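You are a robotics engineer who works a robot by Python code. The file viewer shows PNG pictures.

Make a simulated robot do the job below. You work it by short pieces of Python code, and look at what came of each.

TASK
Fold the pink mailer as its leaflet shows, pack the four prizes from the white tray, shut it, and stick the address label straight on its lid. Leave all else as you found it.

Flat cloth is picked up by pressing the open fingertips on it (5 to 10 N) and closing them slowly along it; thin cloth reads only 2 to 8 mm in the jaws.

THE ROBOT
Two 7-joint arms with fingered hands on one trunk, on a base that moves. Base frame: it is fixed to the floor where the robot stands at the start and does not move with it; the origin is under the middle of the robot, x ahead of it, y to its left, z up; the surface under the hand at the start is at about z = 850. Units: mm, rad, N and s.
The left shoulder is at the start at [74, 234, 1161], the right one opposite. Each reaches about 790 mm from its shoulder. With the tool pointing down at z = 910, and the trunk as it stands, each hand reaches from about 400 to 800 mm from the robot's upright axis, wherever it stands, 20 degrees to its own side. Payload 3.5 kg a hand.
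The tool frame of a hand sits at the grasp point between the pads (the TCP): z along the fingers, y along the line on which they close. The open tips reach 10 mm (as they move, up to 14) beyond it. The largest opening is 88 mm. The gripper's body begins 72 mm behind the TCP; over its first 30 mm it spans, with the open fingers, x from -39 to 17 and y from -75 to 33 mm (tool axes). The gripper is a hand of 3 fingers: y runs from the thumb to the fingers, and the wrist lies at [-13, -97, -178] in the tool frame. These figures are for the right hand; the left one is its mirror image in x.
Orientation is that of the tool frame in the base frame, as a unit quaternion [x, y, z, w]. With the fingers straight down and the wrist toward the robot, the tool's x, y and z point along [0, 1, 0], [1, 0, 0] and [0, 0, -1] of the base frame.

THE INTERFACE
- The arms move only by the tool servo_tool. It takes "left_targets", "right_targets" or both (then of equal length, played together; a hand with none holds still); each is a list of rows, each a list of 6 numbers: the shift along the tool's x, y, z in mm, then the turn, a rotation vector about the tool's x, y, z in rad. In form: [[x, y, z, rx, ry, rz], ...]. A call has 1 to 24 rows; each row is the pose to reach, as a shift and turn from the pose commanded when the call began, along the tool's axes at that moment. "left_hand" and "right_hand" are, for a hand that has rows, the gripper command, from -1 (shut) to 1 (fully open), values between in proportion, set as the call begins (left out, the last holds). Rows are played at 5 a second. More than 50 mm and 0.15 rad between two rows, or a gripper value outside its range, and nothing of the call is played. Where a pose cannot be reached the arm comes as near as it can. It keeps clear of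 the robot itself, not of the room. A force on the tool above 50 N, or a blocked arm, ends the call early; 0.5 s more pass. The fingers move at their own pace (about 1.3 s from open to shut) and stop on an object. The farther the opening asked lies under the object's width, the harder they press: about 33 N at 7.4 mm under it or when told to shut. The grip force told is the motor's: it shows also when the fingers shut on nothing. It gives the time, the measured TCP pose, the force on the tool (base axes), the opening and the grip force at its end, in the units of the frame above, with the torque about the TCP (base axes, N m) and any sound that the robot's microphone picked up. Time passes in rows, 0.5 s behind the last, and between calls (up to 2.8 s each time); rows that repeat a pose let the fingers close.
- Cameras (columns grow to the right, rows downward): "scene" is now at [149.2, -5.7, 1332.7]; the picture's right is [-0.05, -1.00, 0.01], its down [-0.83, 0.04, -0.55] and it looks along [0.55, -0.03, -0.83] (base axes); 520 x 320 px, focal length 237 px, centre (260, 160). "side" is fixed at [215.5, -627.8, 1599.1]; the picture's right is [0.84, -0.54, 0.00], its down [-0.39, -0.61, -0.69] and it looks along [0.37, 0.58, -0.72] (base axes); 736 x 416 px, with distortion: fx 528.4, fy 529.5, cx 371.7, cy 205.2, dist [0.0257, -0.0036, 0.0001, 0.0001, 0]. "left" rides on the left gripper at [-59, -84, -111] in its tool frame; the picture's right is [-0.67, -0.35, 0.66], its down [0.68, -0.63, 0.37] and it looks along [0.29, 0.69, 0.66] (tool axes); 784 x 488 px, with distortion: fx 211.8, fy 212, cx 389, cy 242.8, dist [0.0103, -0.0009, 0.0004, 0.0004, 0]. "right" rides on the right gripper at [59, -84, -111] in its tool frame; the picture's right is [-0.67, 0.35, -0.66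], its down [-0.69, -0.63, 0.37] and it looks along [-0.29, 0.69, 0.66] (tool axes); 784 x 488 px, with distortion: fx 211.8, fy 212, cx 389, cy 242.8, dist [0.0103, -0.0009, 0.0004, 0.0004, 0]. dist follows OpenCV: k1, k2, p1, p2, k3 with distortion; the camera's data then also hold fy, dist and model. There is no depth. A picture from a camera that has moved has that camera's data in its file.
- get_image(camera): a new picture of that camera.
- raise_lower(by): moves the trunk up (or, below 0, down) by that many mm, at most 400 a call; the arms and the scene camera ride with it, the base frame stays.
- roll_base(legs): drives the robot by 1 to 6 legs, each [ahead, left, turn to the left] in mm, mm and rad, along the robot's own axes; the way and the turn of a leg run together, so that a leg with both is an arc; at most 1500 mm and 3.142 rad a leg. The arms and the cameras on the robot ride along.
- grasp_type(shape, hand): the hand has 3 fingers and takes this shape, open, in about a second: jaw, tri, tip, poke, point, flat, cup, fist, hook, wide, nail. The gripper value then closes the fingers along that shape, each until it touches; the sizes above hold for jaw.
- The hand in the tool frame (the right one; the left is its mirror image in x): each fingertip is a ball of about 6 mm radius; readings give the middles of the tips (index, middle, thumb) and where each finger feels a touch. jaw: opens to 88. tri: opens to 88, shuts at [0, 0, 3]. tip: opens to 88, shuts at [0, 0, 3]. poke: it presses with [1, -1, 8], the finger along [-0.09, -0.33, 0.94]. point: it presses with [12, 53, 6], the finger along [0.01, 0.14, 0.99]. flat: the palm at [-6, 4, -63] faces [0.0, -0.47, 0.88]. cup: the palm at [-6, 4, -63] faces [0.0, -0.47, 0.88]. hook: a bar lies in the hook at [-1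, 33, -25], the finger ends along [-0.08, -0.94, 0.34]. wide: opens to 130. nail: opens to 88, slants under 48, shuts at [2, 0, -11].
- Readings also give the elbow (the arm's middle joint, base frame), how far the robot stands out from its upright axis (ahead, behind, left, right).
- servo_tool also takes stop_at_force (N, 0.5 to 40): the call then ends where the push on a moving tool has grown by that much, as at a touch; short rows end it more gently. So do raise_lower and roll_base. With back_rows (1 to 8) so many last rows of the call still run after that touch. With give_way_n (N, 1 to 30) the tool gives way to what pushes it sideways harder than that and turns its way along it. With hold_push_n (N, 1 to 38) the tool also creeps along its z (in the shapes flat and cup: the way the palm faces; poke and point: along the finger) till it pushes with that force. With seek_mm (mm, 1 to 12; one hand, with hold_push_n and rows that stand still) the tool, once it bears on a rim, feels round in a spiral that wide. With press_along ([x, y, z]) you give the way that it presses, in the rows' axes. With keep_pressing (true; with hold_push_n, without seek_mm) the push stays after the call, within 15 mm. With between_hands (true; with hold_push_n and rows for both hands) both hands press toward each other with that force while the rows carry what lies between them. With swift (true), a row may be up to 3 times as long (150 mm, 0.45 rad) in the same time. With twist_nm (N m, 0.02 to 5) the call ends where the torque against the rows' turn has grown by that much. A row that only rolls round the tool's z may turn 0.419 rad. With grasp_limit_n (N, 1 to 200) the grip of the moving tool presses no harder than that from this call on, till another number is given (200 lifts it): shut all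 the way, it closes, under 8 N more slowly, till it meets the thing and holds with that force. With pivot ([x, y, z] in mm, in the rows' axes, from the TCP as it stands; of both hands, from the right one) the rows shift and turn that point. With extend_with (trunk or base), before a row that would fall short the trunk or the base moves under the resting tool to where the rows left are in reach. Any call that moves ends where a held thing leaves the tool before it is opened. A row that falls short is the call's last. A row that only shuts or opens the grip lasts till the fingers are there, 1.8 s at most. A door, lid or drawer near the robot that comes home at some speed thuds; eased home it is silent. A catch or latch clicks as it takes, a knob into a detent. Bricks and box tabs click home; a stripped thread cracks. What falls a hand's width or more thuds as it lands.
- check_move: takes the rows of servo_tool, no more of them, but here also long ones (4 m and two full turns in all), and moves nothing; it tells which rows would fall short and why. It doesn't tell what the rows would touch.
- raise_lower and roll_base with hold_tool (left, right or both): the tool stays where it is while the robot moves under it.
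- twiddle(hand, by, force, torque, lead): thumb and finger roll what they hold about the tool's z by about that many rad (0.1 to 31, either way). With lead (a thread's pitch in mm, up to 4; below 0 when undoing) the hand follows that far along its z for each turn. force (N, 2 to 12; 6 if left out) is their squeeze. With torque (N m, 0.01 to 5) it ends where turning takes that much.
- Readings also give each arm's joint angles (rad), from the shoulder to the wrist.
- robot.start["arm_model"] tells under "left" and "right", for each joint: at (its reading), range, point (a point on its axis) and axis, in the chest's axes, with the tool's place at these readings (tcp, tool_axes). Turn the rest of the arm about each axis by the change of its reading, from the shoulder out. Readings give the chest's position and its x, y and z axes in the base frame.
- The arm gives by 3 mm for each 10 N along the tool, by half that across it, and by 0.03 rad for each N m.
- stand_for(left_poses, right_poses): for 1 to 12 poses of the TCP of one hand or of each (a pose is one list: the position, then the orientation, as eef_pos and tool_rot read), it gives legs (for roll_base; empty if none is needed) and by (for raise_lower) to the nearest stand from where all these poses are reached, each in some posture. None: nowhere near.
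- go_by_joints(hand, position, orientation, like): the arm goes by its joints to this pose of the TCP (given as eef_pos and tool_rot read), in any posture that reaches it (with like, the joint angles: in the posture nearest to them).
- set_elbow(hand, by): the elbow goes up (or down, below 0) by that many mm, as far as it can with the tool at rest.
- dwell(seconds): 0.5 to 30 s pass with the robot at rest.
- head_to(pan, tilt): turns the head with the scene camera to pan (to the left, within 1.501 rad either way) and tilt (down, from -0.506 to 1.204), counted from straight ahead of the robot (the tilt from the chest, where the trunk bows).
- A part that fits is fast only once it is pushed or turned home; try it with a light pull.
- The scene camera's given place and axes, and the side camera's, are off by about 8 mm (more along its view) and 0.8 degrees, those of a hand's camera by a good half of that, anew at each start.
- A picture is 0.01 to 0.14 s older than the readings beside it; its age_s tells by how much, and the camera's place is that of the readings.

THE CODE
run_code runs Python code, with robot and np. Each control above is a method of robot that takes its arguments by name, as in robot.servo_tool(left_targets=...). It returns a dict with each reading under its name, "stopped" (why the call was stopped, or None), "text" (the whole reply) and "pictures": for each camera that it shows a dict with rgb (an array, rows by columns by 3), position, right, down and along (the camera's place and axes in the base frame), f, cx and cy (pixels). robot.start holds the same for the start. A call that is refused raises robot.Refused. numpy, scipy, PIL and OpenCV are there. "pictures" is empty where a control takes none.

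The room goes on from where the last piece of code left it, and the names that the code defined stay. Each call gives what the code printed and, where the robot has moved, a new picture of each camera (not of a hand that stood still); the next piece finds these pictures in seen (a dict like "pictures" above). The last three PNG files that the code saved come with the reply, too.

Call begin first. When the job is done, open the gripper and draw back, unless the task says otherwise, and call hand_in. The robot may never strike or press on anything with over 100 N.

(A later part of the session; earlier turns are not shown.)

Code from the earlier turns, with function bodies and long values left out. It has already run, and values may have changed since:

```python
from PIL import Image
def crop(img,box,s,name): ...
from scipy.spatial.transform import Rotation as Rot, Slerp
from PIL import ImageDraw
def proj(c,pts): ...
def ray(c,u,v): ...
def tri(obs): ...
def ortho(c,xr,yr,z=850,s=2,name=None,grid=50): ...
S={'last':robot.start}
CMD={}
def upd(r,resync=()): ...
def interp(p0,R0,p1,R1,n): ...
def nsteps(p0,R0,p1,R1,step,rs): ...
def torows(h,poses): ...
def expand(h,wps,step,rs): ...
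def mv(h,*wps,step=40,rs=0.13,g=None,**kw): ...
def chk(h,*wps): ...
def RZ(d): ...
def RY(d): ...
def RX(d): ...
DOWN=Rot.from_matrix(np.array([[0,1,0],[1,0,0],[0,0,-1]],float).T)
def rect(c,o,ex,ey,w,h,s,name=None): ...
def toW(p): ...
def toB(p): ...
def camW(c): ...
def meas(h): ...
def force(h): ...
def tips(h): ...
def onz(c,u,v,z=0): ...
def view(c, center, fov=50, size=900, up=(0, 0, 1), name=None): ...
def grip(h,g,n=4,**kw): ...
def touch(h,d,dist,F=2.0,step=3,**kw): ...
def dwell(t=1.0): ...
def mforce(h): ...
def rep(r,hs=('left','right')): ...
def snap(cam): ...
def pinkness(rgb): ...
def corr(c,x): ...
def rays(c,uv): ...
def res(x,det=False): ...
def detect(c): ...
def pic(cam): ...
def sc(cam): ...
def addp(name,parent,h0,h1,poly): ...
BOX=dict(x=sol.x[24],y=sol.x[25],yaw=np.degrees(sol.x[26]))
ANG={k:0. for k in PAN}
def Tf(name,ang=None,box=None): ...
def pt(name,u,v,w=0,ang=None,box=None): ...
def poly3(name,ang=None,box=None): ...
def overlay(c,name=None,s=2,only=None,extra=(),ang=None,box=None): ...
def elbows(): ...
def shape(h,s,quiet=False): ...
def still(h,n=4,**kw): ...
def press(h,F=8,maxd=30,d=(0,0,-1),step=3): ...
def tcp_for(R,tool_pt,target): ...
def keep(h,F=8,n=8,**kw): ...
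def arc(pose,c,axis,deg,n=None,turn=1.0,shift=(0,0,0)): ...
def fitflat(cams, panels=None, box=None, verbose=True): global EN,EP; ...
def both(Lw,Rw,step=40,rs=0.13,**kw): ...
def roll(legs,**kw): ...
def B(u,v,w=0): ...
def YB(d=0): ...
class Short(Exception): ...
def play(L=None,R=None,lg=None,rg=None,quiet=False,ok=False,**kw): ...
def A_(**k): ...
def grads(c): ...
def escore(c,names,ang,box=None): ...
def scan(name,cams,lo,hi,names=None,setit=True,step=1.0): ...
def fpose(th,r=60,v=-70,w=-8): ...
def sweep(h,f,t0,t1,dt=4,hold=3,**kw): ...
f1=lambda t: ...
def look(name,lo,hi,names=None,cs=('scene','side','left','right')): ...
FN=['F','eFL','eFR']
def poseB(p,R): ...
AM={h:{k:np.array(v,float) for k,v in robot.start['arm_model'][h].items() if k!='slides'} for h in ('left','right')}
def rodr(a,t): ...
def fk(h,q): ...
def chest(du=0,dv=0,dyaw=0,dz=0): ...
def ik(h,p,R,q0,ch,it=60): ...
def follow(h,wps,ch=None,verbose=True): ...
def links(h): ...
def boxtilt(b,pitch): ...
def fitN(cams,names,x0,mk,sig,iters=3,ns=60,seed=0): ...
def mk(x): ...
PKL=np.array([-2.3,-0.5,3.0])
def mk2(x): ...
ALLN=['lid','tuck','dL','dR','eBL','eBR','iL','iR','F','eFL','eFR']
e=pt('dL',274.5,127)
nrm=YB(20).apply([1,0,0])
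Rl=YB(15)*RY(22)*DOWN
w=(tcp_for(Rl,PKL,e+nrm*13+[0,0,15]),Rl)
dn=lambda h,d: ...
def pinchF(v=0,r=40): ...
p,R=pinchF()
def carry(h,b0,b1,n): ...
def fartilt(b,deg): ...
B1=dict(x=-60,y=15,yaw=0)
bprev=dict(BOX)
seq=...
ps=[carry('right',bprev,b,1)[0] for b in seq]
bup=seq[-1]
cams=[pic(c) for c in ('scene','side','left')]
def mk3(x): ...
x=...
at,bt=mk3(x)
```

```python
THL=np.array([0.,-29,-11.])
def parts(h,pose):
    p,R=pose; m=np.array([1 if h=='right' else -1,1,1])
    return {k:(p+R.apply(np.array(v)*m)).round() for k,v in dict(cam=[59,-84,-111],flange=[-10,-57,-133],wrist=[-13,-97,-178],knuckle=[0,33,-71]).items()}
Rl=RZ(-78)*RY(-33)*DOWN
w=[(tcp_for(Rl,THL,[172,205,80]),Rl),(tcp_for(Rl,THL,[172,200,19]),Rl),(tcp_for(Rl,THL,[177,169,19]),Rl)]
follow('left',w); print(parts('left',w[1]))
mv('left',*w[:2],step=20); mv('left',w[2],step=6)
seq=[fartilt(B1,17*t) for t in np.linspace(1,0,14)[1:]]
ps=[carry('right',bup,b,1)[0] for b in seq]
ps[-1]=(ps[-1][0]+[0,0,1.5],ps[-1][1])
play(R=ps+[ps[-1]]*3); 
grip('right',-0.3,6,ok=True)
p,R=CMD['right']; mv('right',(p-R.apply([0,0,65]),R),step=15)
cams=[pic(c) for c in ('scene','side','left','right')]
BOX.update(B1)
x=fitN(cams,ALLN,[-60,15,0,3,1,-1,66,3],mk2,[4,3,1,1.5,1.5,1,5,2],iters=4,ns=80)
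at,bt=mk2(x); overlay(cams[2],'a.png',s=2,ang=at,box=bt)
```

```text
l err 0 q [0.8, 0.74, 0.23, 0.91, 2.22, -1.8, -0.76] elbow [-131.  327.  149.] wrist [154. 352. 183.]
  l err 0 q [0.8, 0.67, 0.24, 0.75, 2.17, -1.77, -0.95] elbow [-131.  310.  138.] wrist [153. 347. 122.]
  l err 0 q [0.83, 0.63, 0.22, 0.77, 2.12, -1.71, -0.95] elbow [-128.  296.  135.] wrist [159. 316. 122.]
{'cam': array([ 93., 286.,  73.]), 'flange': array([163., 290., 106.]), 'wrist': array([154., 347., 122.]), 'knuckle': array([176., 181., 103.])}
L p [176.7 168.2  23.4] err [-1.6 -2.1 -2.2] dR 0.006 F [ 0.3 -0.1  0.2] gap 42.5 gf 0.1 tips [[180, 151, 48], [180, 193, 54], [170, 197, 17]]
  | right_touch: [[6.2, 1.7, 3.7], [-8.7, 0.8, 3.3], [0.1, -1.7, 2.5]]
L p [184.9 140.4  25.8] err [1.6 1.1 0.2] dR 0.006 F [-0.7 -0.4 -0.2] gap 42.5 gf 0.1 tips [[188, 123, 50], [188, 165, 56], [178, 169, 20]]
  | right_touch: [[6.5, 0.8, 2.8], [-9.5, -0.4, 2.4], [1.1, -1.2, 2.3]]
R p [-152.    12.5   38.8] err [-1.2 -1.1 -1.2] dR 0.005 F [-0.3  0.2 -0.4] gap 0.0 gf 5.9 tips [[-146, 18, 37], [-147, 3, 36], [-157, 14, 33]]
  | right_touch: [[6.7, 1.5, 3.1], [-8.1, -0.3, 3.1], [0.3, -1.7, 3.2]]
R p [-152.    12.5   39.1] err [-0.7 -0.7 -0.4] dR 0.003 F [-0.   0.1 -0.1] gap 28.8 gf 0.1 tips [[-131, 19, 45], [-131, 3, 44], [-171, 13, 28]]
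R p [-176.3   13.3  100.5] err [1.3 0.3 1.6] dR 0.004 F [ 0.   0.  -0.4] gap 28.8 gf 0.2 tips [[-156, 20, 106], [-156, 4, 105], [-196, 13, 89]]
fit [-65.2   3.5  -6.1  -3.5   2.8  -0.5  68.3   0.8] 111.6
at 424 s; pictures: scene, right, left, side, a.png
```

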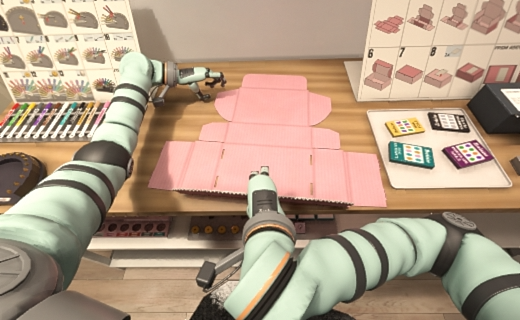

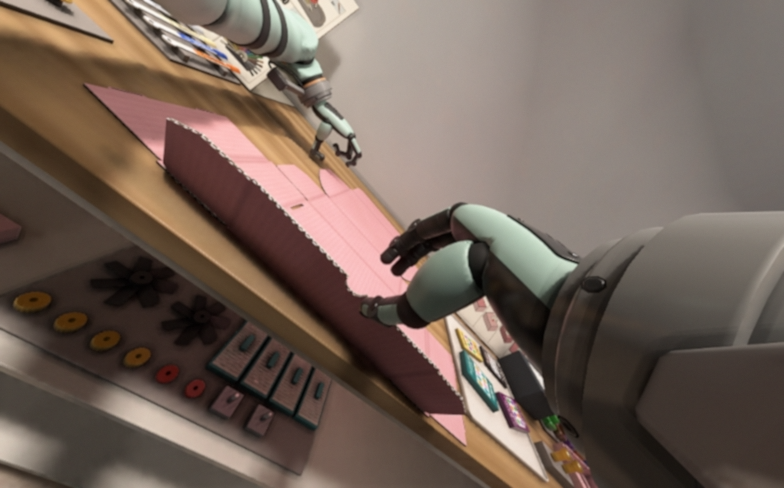

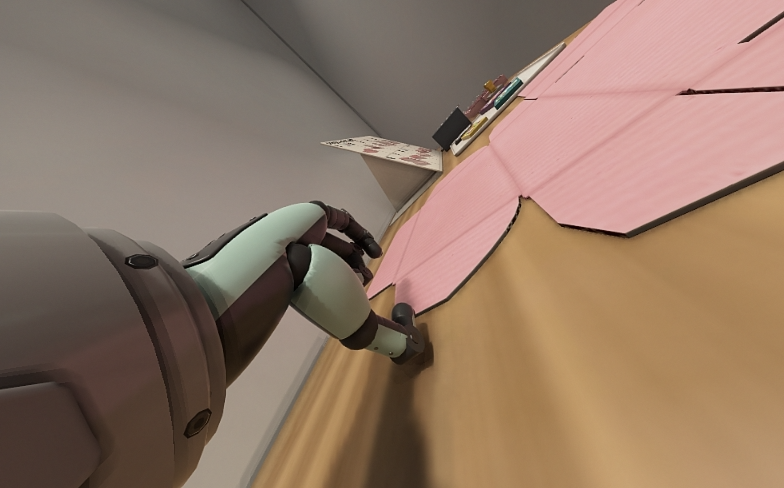

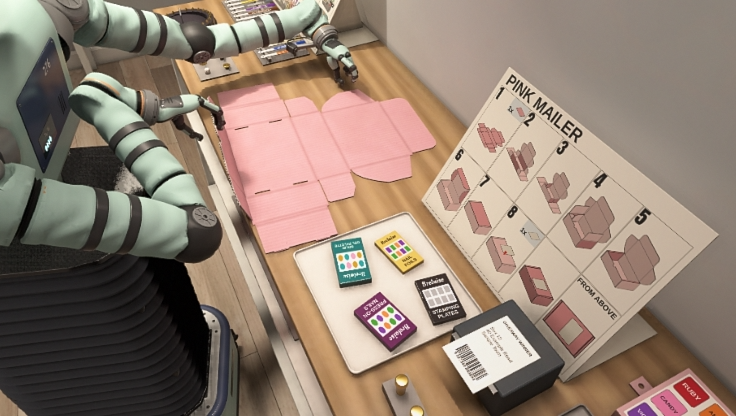

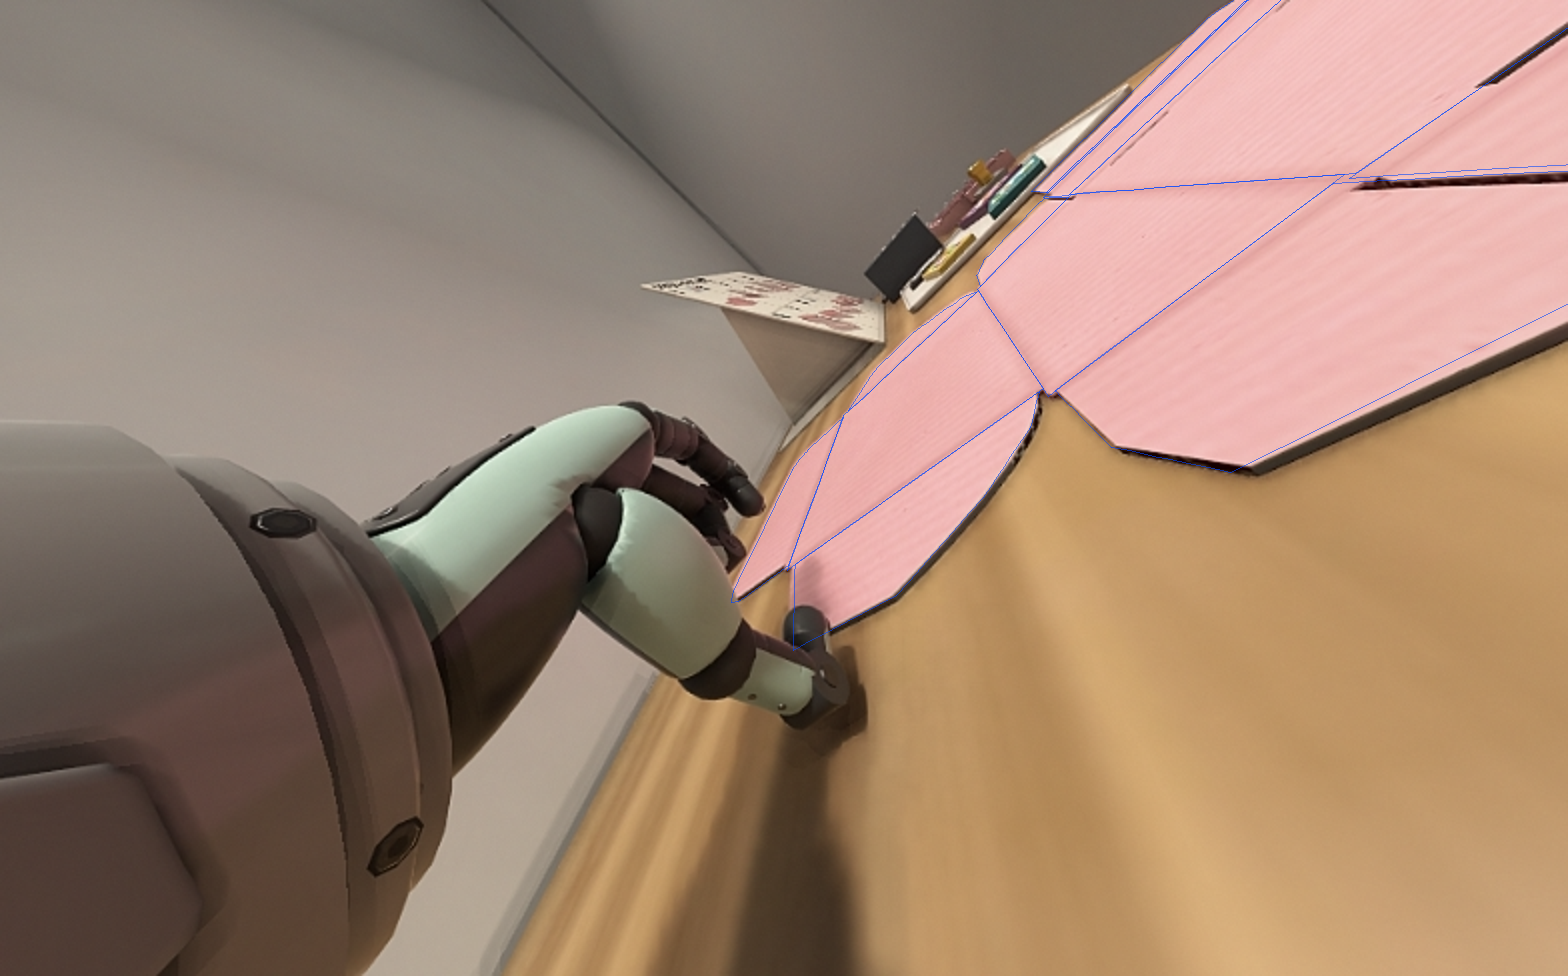

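```python
BOX.update(x=-65,y=3.5,yaw=-6); BOX.update(fitflat(cams,panels=list(range(4,14))))
mv('right',([-60,60,130],RZ(10)*RY(-20)*DOWN),([80,90,60],RZ(10)*RY(-35)*DOWN),quiet=True)
c=pic('right'); t=tips('left'); v=view(c,t[2]+[0,0,25],fov=50,size=1000)
im=Image.fromarray(v['rgb']); d=ImageDraw.Draw(im)
for dv in range(-60,61,10):
    d.line([tuple(x) for x in proj(v,[[t[2][0],t[2][1]+dv,0],[t[2][0],t[2][1]+dv,100]])],fill=(0,0,255))
for z in range(0,101,10):
    d.line([tuple(x) for x in proj(v,[[t[2][0],t[2][1]-60,z],[t[2][0],t[2][1]+60,z]])],fill=(0,0,255))
im.save('a.png'); print(c['position'],t)
```

```text
{'x': -67.4, 'y': 6.1, 'yaw': -5.9} 560 1.02
[-68.8 126.5 101. ] [[187.4 122.9  50.6]
 [187.6 165.3  56.9]
 [177.6 169.2  20.4]]
at 426 s; pictures: scene, right, side, a.png
```

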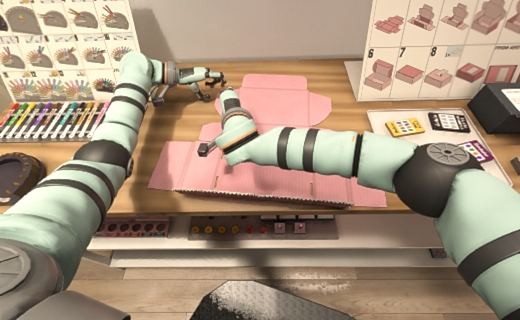

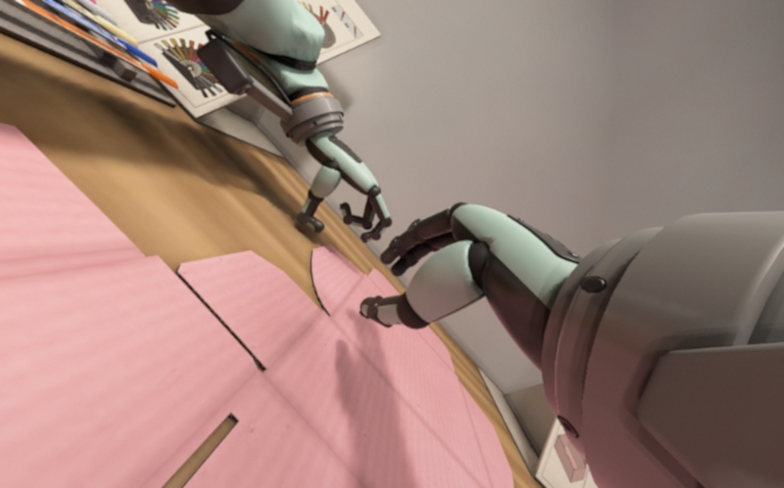

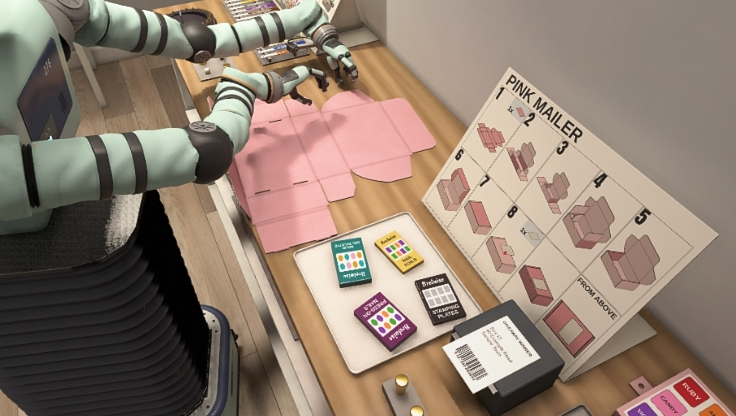

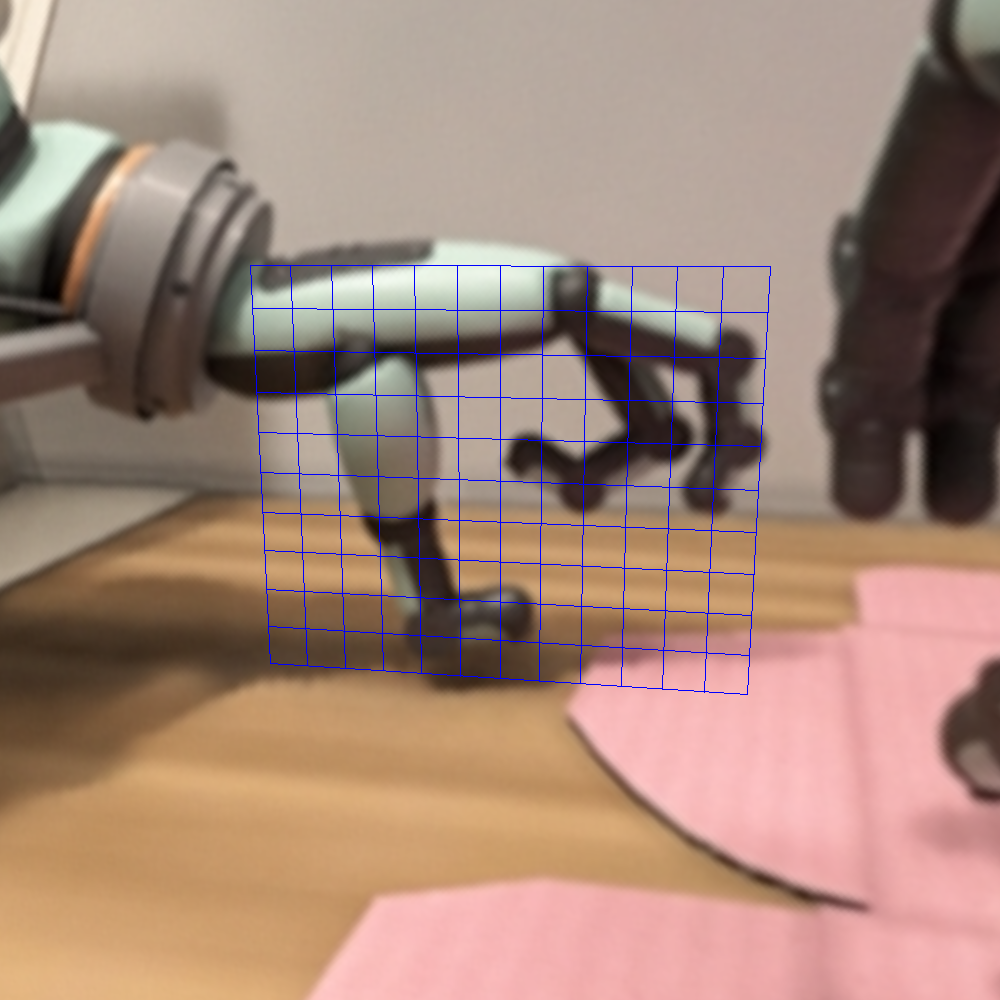

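```python
mv('right',([-60,0,140],DOWN),quiet=True)
PTL=np.array([-12.,54,0]); PTR=np.array([12.,54,0])
def ikall(h,p,R,ch=None,n=40):
    ch=ch or chest(); rng=np.random.default_rng(0); lo,hi=AM[h]['range'].T; out=[]
    for k in range(n):
        q,e,Pn=ik(h,p,R,lo+(hi-lo)*rng.uniform(.1,.9,7),ch,it=120)
        if e<1: out.append((np.min(np.minimum(q-lo,hi-q)),q,Pn))
    out.sort(key=lambda o:-o[0])
    for m,q,Pn in out[:6]: print('  m %.2f'%m,np.round(q,2).tolist(),'elbow',Pn[3].round(),'wrist',Pn[5].round())
    return out
for yaw in (90,110,130):
    R=RZ(yaw)*RY(85)*DOWN; p=tcp_for(R,PTL,[170,160,12]); print(yaw,parts('left',(p,R))); ikall('left',p,R)
print(S['last']['left_joint angles'])
```

```text
90 {'cam': array([217., 259., 159.]), 'flange': array([148., 283., 134.]), 'wrist': array([145., 324., 178.]), 'knuckle': array([158., 229.,  39.])}
  m 0.99 [1.09, 1.22, -1.19, 1.03, -0.99, 1.33, -1.96] elbow [-122.  385.  263.] wrist [145. 324. 178.]
  m 0.99 [0.91, 1.15, -0.79, 1.02, -1.34, 1.46, -1.89] elbow [-131.  386.  227.] wrist [145. 324. 178.]
  m 0.99 [0.96, 1.17, -0.89, 1.02, -1.24, 1.42, -1.91] elbow [-129.  386.  237.] wrist [145. 324. 178.]
  m 0.98 [0.78, 0.97, -0.32, 1.01, -1.83, 1.71, -1.9] elbow [-138.  368.  180.] wrist [145. 324. 178.]
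  m 0.93 [0.77, 0.93, -0.23, 1.01, -1.93, 1.77, -1.91] elbow [-139.  363.  172.] wrist [145. 324. 178.]
  m 0.89 [0.76, 0.91, -0.2, 1.01, -1.98, 1.79, -1.92] elbow [-139.  360.  168.] wrist [145. 324. 178.]
110 {'cam': array([180., 269., 159.]), 'flange': array([107., 268., 134.]), 'wrist': array([ 90., 306., 178.]), 'knuckle': array([135., 221.,  39.])}
  m 1.11 [0.76, 1.28, -0.75, 1.4, -1.28, 0.94, -1.27] elbow [-163.  426.  235.] wrist [ 91. 306. 178.]
  m 1.11 [0.9, 1.36, -1.02, 1.41, -1.05, 0.83, -1.34] elbow [-155.  425.  264.] wrist [ 91. 306. 178.]
  m 1.10 [1.12, 1.4, -1.35, 1.41, -0.76, 0.73, -1.47] elbow [-146.  419.  295.] wrist [ 91. 306. 178.]
  m 1.02 [0.56, 1.01, -0.21, 1.39, -1.85, 1.31, -1.27] elbow [-179.  403.  159.] wrist [ 91. 306. 178.]
  m 0.99 [0.56, 0.99, -0.19, 1.39, -1.88, 1.34, -1.28] elbow [-179.  400.  155.] wrist [ 91. 306. 178.]
  m 0.92 [0.55, 0.95, -0.14, 1.39, -1.94, 1.39, -1.29] elbow [-180.  395.  146.] wrist [ 91. 306. 178.]
130 {'cam': array([143., 266., 159.]), 'flange': array([ 74., 240., 134.]), 'wrist': array([ 45., 270., 178.]), 'knuckle': array([117., 205.,  39.])}
  m 0.86 [0.51, 1.15, -0.39, 1.65, -1.99, 0.89, -0.5] elbow [-192.  431.  184.] wrist [ 46. 270. 178.]
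  m 0.84 [0.85, 1.41, -1.0, 1.67, -1.61, 0.49, -0.36] elbow [-168.  438.  271.] wrist [ 46. 270. 178.]
  m 0.80 [1.41, 1.46, -1.77, 1.68, -1.0, 0.18, -0.61] elbow [-144.  415.  337.] wrist [ 46. 270. 178.]
  m 0.79 [0.48, 1.08, -0.29, 1.65, -2.07, 0.99, -0.55] elbow [-196.  424.  165.] wrist [ 46. 270. 178.]
  m 0.70 [1.48, 1.45, -1.86, 1.68, -0.8, 0.15, -0.77] elbow [-141.  410.  344.] wrist [ 46. 270. 178.]
  m 0.68 [0.44, 0.97, -0.16, 1.65, -2.19, 1.12, -0.63] elbow [-202.  410.  139.] wrist [ 46. 269. 178.]
[0.822, 0.637, 0.218, 0.777, 2.126, -1.717, -0.934]
at 427 s; pictures: scene, right, side
```

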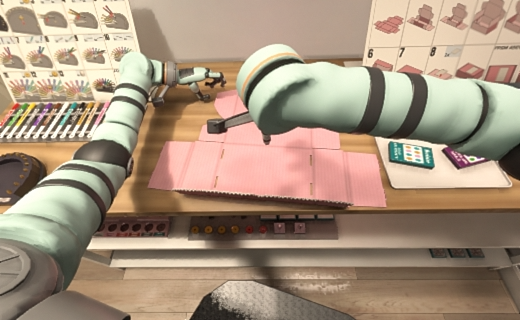

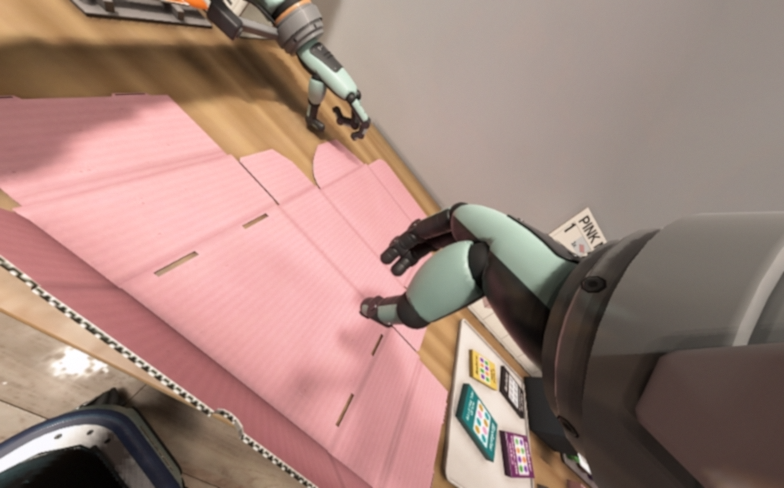

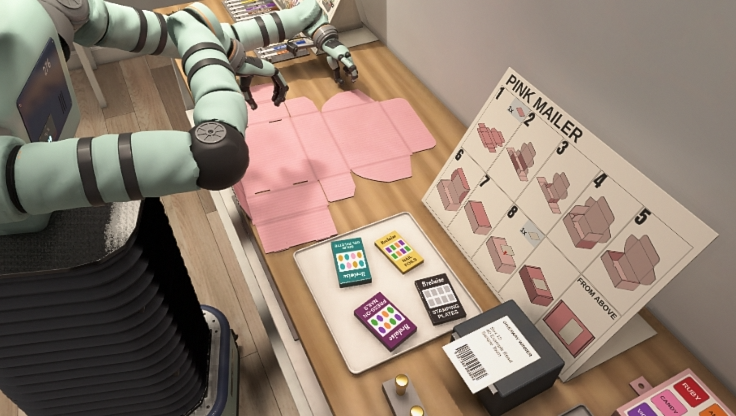

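```python
mv('left',([120,200,120],None),([20,200,230],RZ(-60)*RY(-60)*DOWN),quiet=True)
shape('left','point',1)
RU=RZ(105)*RY(98)*DOWN
p,R=CMD['left']
for sg in (1,-1):
    w=[(p,RU*Rot.from_rotvec([0,0,sg*np.radians(a)])) for a in (180,135,90,45,0)]
    print(sg); follow('left',w)
```

```text
1
  l err 0 q [0.37, 0.23, 0.75, 1.69, 2.82, -1.58, -0.73] elbow [-266.  266.   16.] wrist [-10. 359. 109.]
  l err 0 q [-0.03, 0.55, 0.38, 2.0, 2.81, -0.61, -0.64] elbow [-351.  388.   42.] wrist [-81. 343. 128.]
  l err 0 q [-0.31, 1.1, 0.31, 2.22, 2.81, 0.02, -0.02] elbow [-359.  499.  172.] wrist [-119.  342.  193.]
  l err 0 q [-0.85, 1.62, 0.72, 2.17, 2.82, -0.14, 1.11] elbow [-328.  517.  341.] wrist [-103.  357.  264.]
  l err 0 q [-0.41, 1.63, 0.48, 1.93, 2.82, -0.95, 2.24] elbow [-296.  511.  321.] wrist [-41. 379. 301.]
-1
  l err 0 q [0.37, 0.23, 0.75, 1.69, 2.82, -1.58, -0.73] elbow [-266.  266.   16.] wrist [-10. 359. 109.]
  l err 77 q [1.07, -0.17, 1.68, 1.6, 2.82, -2.82, -0.04] elbow [-214.  226.   38.] wrist [ 34. 352. 109.]
  l err 119 q [0.66, 0.29, 0.9, 1.64, 2.82, -2.59, -1.28] elbow [-182.  207.   61.] wrist [ 22. 365. 186.]
  l err 26 q [0.49, 0.66, 0.64, 1.69, 2.82, -2.5, -2.2] elbow [-225.  429.  136.] wrist [ 26. 397. 272.]
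  l err 0 q [0.54, 0.5, 0.8, 1.98, 2.74, -2.82, -2.48] elbow [-199.  317.   69.] wrist [-41. 379. 301.]
at 432 s; pictures: scene, left, side
```

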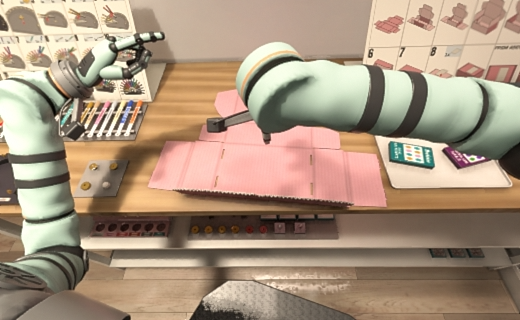

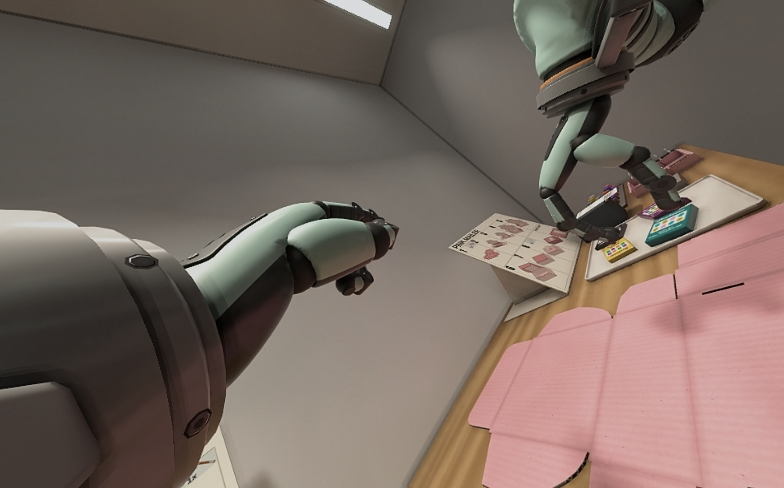

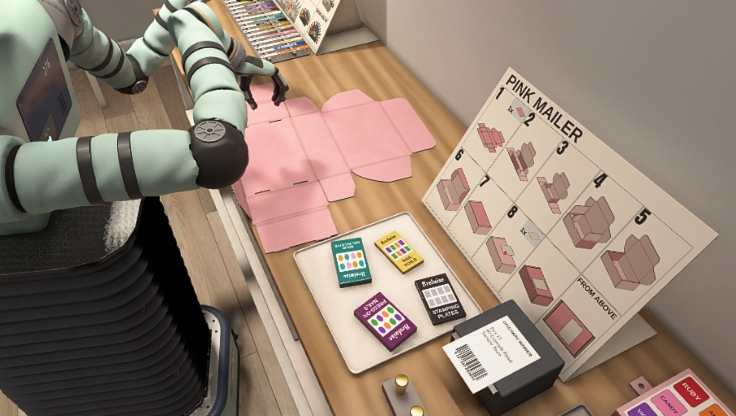

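```python
elbows()
def jpath(h,q1,n=8):
    c,M=chest(); q0=np.array(S['last'][h+'_joint angles'])
    for t in np.linspace(0,1,n+1):
        x,Rx,Pn,_=fk(h,q0+(np.array(q1)-q0)*t); p=M@x+c; Pn=Pn@M.T+c; pr=parts(h,(p,Rot.from_matrix(M@Rx)))
        print('  tcp',p.round(),'elbow',Pn[3].round(),'wrist',Pn[5].round(),'cam',pr['cam'])
pU=np.array([0,200,250.])
o=ikall('left',pU,RU,n=60)
for m,q,Pn in [a for a in o if a[1][5]<0][:5]: print('neg m %.2f'%m,np.round(q,2).tolist(),Pn[3].round())
pp=tcp_for(RU,PTL,[170,160,14]); o2=ikall('left',pp,RU,n=60)
for m,q,Pn in [a for a in o2 if a[1][5]<0][:5]: print('neg m %.2f'%m,np.round(q,2).tolist(),Pn[3].round())
jpath('left',o[0][1])
```

```text
elbows [-288.7  369.7   50. ] [-212.4 -295.6  287.6] jL [0.183, 0.56, 0.682, 2.061, 2.189, -1.295, -0.365] jR [1.627, 0.29, -1.171, 1.782, 1.501, -1.972, 2.077]
  m 0.51 [-0.42, 1.52, 0.62, 2.0, -1.01, 1.05, -1.26] elbow [-312.  517.  297.] wrist [-61. 380. 321.]
  m 0.49 [-0.1, 1.27, 0.55, 2.02, -1.4, 1.35, -1.12] elbow [-298.  502.  215.] wrist [-61. 380. 321.]
  m 0.49 [-0.06, 1.23, 0.55, 2.02, -1.46, 1.4, -1.11] elbow [-295.  498.  204.] wrist [-61. 380. 321.]
  m 0.48 [0.07, 1.08, 0.57, 2.03, -1.67, 1.61, -1.11] elbow [-280.  475.  162.] wrist [-61. 380. 321.]
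  m 0.48 [0.16, 0.96, 0.6, 2.03, -1.83, 1.79, -1.14] elbow [-267.  452.  134.] wrist [-61. 380. 321.]
  m 0.48 [0.19, 0.92, 0.62, 2.04, -1.89, 1.85, -1.15] elbow [-261.  443.  125.] wrist [-61. 380. 321.]
neg m 0.29 [2.28, 0.47, 2.26, 2.06, -0.57, -2.57, 1.38] [-117.  145.  478.]
neg m 0.29 [0.35, 2.28, -0.7, 2.05, -2.49, -0.91, 1.41] [-294.  447.  476.]
neg m 0.28 [-0.24, 1.4, 0.56, 2.01, 2.58, -1.18, 2.62] [-307.  513.  256.]
neg m 0.26 [0.41, 0.66, 0.74, 2.05, 2.56, -2.39, -2.74] [-221.  371.   83.]
neg m 0.25 [2.34, 0.53, 2.31, 2.06, -0.76, -2.38, 1.24] [-125.  161.  496.]
  m 1.22 [0.63, 1.18, -0.58, 1.25, -1.07, 1.07, -1.7] elbow [-174.  424.  198.] wrist [ 95. 344. 139.]
  m 1.22 [0.61, 1.17, -0.54, 1.25, -1.11, 1.09, -1.68] elbow [-175.  423.  194.] wrist [ 95. 344. 139.]
  m 1.21 [0.59, 1.14, -0.48, 1.25, -1.18, 1.12, -1.66] elbow [-177.  421.  186.] wrist [ 95. 344. 139.]
  m 1.16 [0.51, 0.9, -0.06, 1.24, -1.7, 1.41, -1.62] elbow [-188.  391.  129.] wrist [ 95. 344. 139.]
  m 1.15 [0.51, 0.89, -0.05, 1.24, -1.71, 1.41, -1.63] elbow [-188.  390.  129.] wrist [ 95. 344. 139.]
  m 1.14 [0.82, 1.31, -1.0, 1.26, -0.65, 0.94, -1.86] elbow [-159.  427.  243.] wrist [ 95. 344. 139.]
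neg m 0.61 [0.51, 0.8, 0.08, 1.25, 2.15, -1.53, 2.39] [-189.  374.  112.]
neg m 0.59 [0.51, 0.77, 0.13, 1.24, 2.12, -1.58, 2.41] [-189.  366.  106.]
neg m 0.46 [1.48, 1.32, -2.1, 1.26, -2.41, -0.96, 1.23] [-119.  387.  325.]
neg m 0.34 [0.76, 0.3, 0.87, 1.26, 1.75, -2.36, 2.66] [-163.  235.   77.]
neg m 0.31 [1.52, 0.25, 2.16, 1.26, 0.36, -2.55, 1.9] [-80. 139. 239.]
  tcp [ 17. 200. 232.] elbow [-289.  373.   48.] wrist [-73. 382. 236.] cam [-103.  290.  214.]
  tcp [ 75. 263. 226.] elbow [-300.  408.   69.] wrist [-77. 395. 249.] cam [-69. 306. 207.]
  tcp [109. 331. 249.] elbow [-310.  439.   94.] wrist [-80. 405. 262.] cam [-36. 338. 205.]
  tcp [117. 376. 301.] elbow [-319.  465.  124.] wrist [-81. 410. 276.] cam [ -9. 376. 218.]
  tcp [107. 377. 359.] elbow [-324.  486.  156.] wrist [-81. 411. 289.] cam [  9. 405. 248.]
  tcp [ 85. 333. 396.] elbow [-327.  502.  191.] wrist [-78. 409. 301.] cam [ 19. 413. 285.]
  tcp [ 57. 268. 388.] elbow [-326.  512.  227.] wrist [-74. 402. 311.] cam [ 24. 397. 316.]
  tcp [ 28. 215. 333.] elbow [-321.  517.  263.] wrist [-68. 393. 318.] cam [ 26. 366. 329.]
  tcp [ -0. 200. 250.] elbow [-312.  517.  297.] wrist [-61. 380. 321.] cam [ 25. 333. 318.]
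at 432 s; pictures: none, as the robot has not moved
```

```python
def gj(h,p,R,like):
    pb=poseB(p,R); r=upd(robot.go_by_joints(hand=h,position=pb[:3],orientation=pb[3:],like=[float(v) for v in like]),(h,)); rep(r,[h]); elbows(); return r
gj('left',pU,RU,[-0.1,1.27,0.55,2.02,-1.4,1.35,-1.12])
print(S['last']['left_fingertips'])
mv('left',(tcp_for(RU,PTL,[150,230,150]),RU))
cams=[pic(c) for c in ('scene','side','right')]
BOX.update(fitflat(cams,panels=list(range(4,14)))); scan('F',cams,55,78,FN)
p,R=pinchF(); mv('right',(p-R.apply([0,0,65]),R),quiet=True); mv('right',(p,R),step=15)
grip('right',-1,8,grasp_limit_n=9,ok=True)
elbows()
```

```text
L p [  1.3 200.3 250.2] err [0. 0. 0.] dR 0.000 F [-1.3 -0.4 -1. ] gap 0.2 gf 0.0 tips [[14, 196, 196], [-18, 245, 250], [12, 223, 222]]
elbows [-311.9  510.1  258.7] [-212.4 -295.6  287.6] jL [-0.251, 1.393, 0.579, 2.016, -1.208, 1.192, -1.178] jR [1.625, 0.29, -1.171, 1.784, 1.501, -1.972, 2.075]
[[-10.9, 54.2, -0.5], [7.6, -6.5, -47.4], [-15.7, 25.3, -22.9]]
L p [135.4 236.3 205.3] err [-1.1  2.1  1.8] dR 0.006 F [-0.5 -0.2  0. ] gap 0.2 gf 0.0 tips [[148, 233, 152], [115, 280, 205], [145, 259, 177]]
{'x': -67.5, 'y': 5.7, 'yaw': -6.0} 390 0.94
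F [(73.0, 82.5), (65.0, 77.9), (57.0, 61.1)]
R p [-153.6   16.5   41.2] err [-1.   2.  -1.2] dR 0.007 F [-0.3 -0.5 -1. ] gap 28.9 gf 0.0 tips [[-132, 21, 45], [-134, 5, 43], [-174, 19, 32]]
R p [-153.9   16.6   41.4] err [-0.8  1.3 -0.5] dR 0.002 F [-0.1  0.1  0.1] gap 0.0 gf 9.1 tips [[-147, 21, 41], [-149, 7, 40], [-159, 17, 38]]
  | right_touch: [[5.7, 1.0, 2.4], [-8.7, 1.3, 2.8], [0.0, -1.9, 2.0]]
elbows [-209.9  466.6  248.5] [-297.  -252.6   89.8] jL [0.447, 1.389, -0.136, 1.382, -1.208, 1.382, -1.567] jR [0.962, 0.042, -1.297, 2.053, 0.871, -2.559, 2.37]
at 443 s; pictures: scene, right, left, side
```

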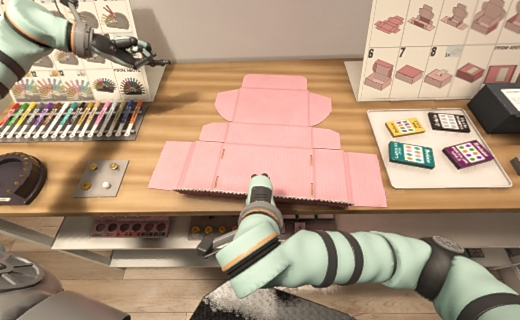

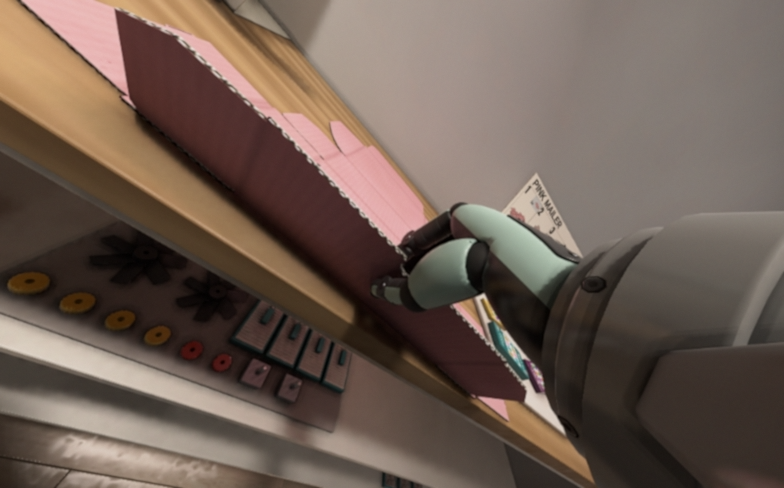

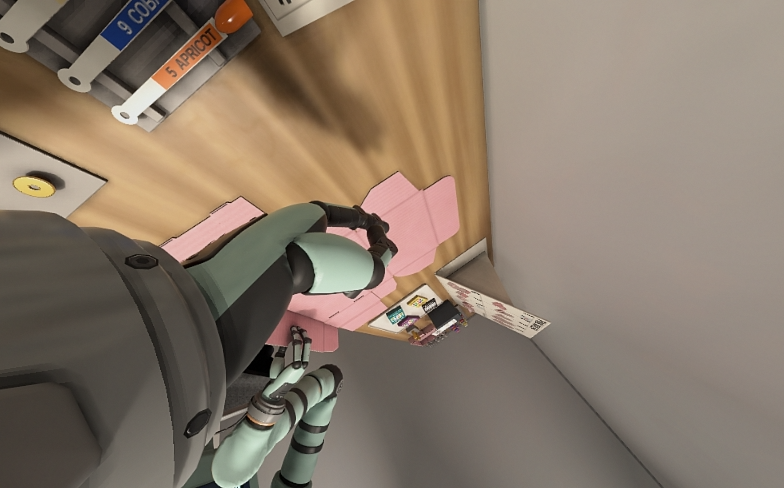

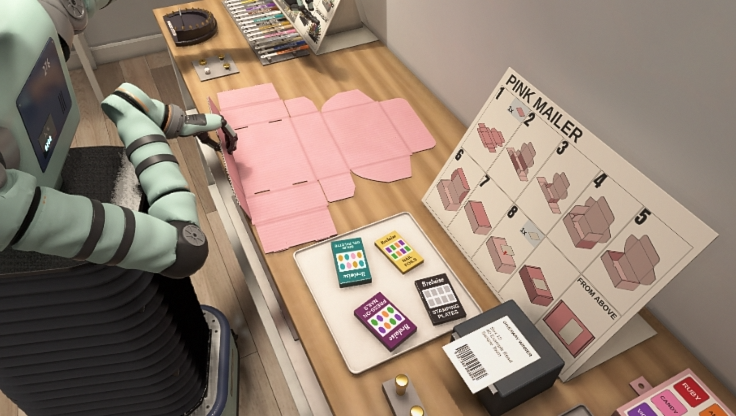

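```python
bprev=dict(BOX); B1=dict(x=-60,y=12,yaw=0)
seq=[fartilt(dict(x=BOX['x']+(B1['x']-BOX['x'])*t,y=BOX['y']+(B1['y']-BOX['y'])*t,yaw=BOX['yaw']*(1-t)),17*t) for t in np.linspace(0,1,21)[1:]]
ps=[carry('right',bprev,b,1)[0] for b in seq]; play(R=ps+[ps[-1]]*3); bup=seq[-1]
cams=[pic(c) for c in ('scene','side','left')]
x=fitN(cams,['lid','tuck','dL','dR','eBL','eBR','iL','iR','sL','sR'],[bup['x'],bup['y'],bup['z']-3,-1,18.3,1,2],mk3,[3,4,3,2,1,1.5,1.5],iters=5,ns=90)
at,bt=mk3(x); e=pt('dL',232,169,0,at,bt); print(e); overlay(cams[2],'a.png',s=2,ang=at,box=bt)
RU=RZ(100)*RY(98)*DOWN; PTL=np.array([-11.,54,-0.5])
w=[(tcp_for(RU,PTL,e*[1,1,0]+[-4,22,80]),RU),(tcp_for(RU,PTL,e*[1,1,0]+[-4,22,16]),RU)]
print(parts('left',w[1])); follow('left',w)
mv('left',*w,step=20); elbows()
overlay(pic('side'),'b.png',s=2,ang=at,box=bt)
```

```text
R p [-114.3   13.7  170.1] err [0.9 0.5 0.2] dR 0.001 F [ 0.4 -0.1 -0.8] gap 0.0 gf 9.2 tips [[-109, 19, 168], [-111, 5, 168], [-120, 15, 168]]
  | right_touch: [[5.3, 2.2, 2.6], [-9.2, 0.3, 2.9], [-0.1, -1.6, 2.0]]
fit [-46.8   3.1 105.9  -6.2  17.2  -3.5   6. ] 66.9
[191.4 147.1  37.8]
{'cam': array([212., 304., 137.]), 'flange': array([141., 310., 107.]), 'wrist': array([130., 359., 141.]), 'knuckle': array([164., 239.,  27.])}
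  l err 0 q [0.74, 1.14, -0.4, 1.12, -1.35, 1.43, -1.73] elbow [-153.  408.  206.] wrist [130. 359. 205.]
  l err 0 q [0.71, 1.04, -0.43, 0.99, -1.35, 1.41, -1.86] elbow [-153.  392.  178.] wrist [130. 359. 141.]
L p [174.9 174.1  69.2] err [-0.4  0.  -0.3] dR 0.004 F [-0.1  1.   0.8] gap 0.2 gf 0.1 tips [[187, 169, 15], [159, 220, 69], [187, 196, 41]]
  | right_touch: [[5.5, 1.5, 4.0], [-9.0, 0.5, 2.9], [-0.1, -2.1, 2.6]]
elbows [-158.2  392.5  181.4] [-213.9 -267.4  252.7] jL [0.688, 1.051, -0.414, 1.025, -1.339, 1.401, -1.854] jR [1.522, 0.164, -0.983, 1.932, 1.751, -2.503, 2.416]
at 450 s; pictures: scene, right, left, side, a.png, b.png
```

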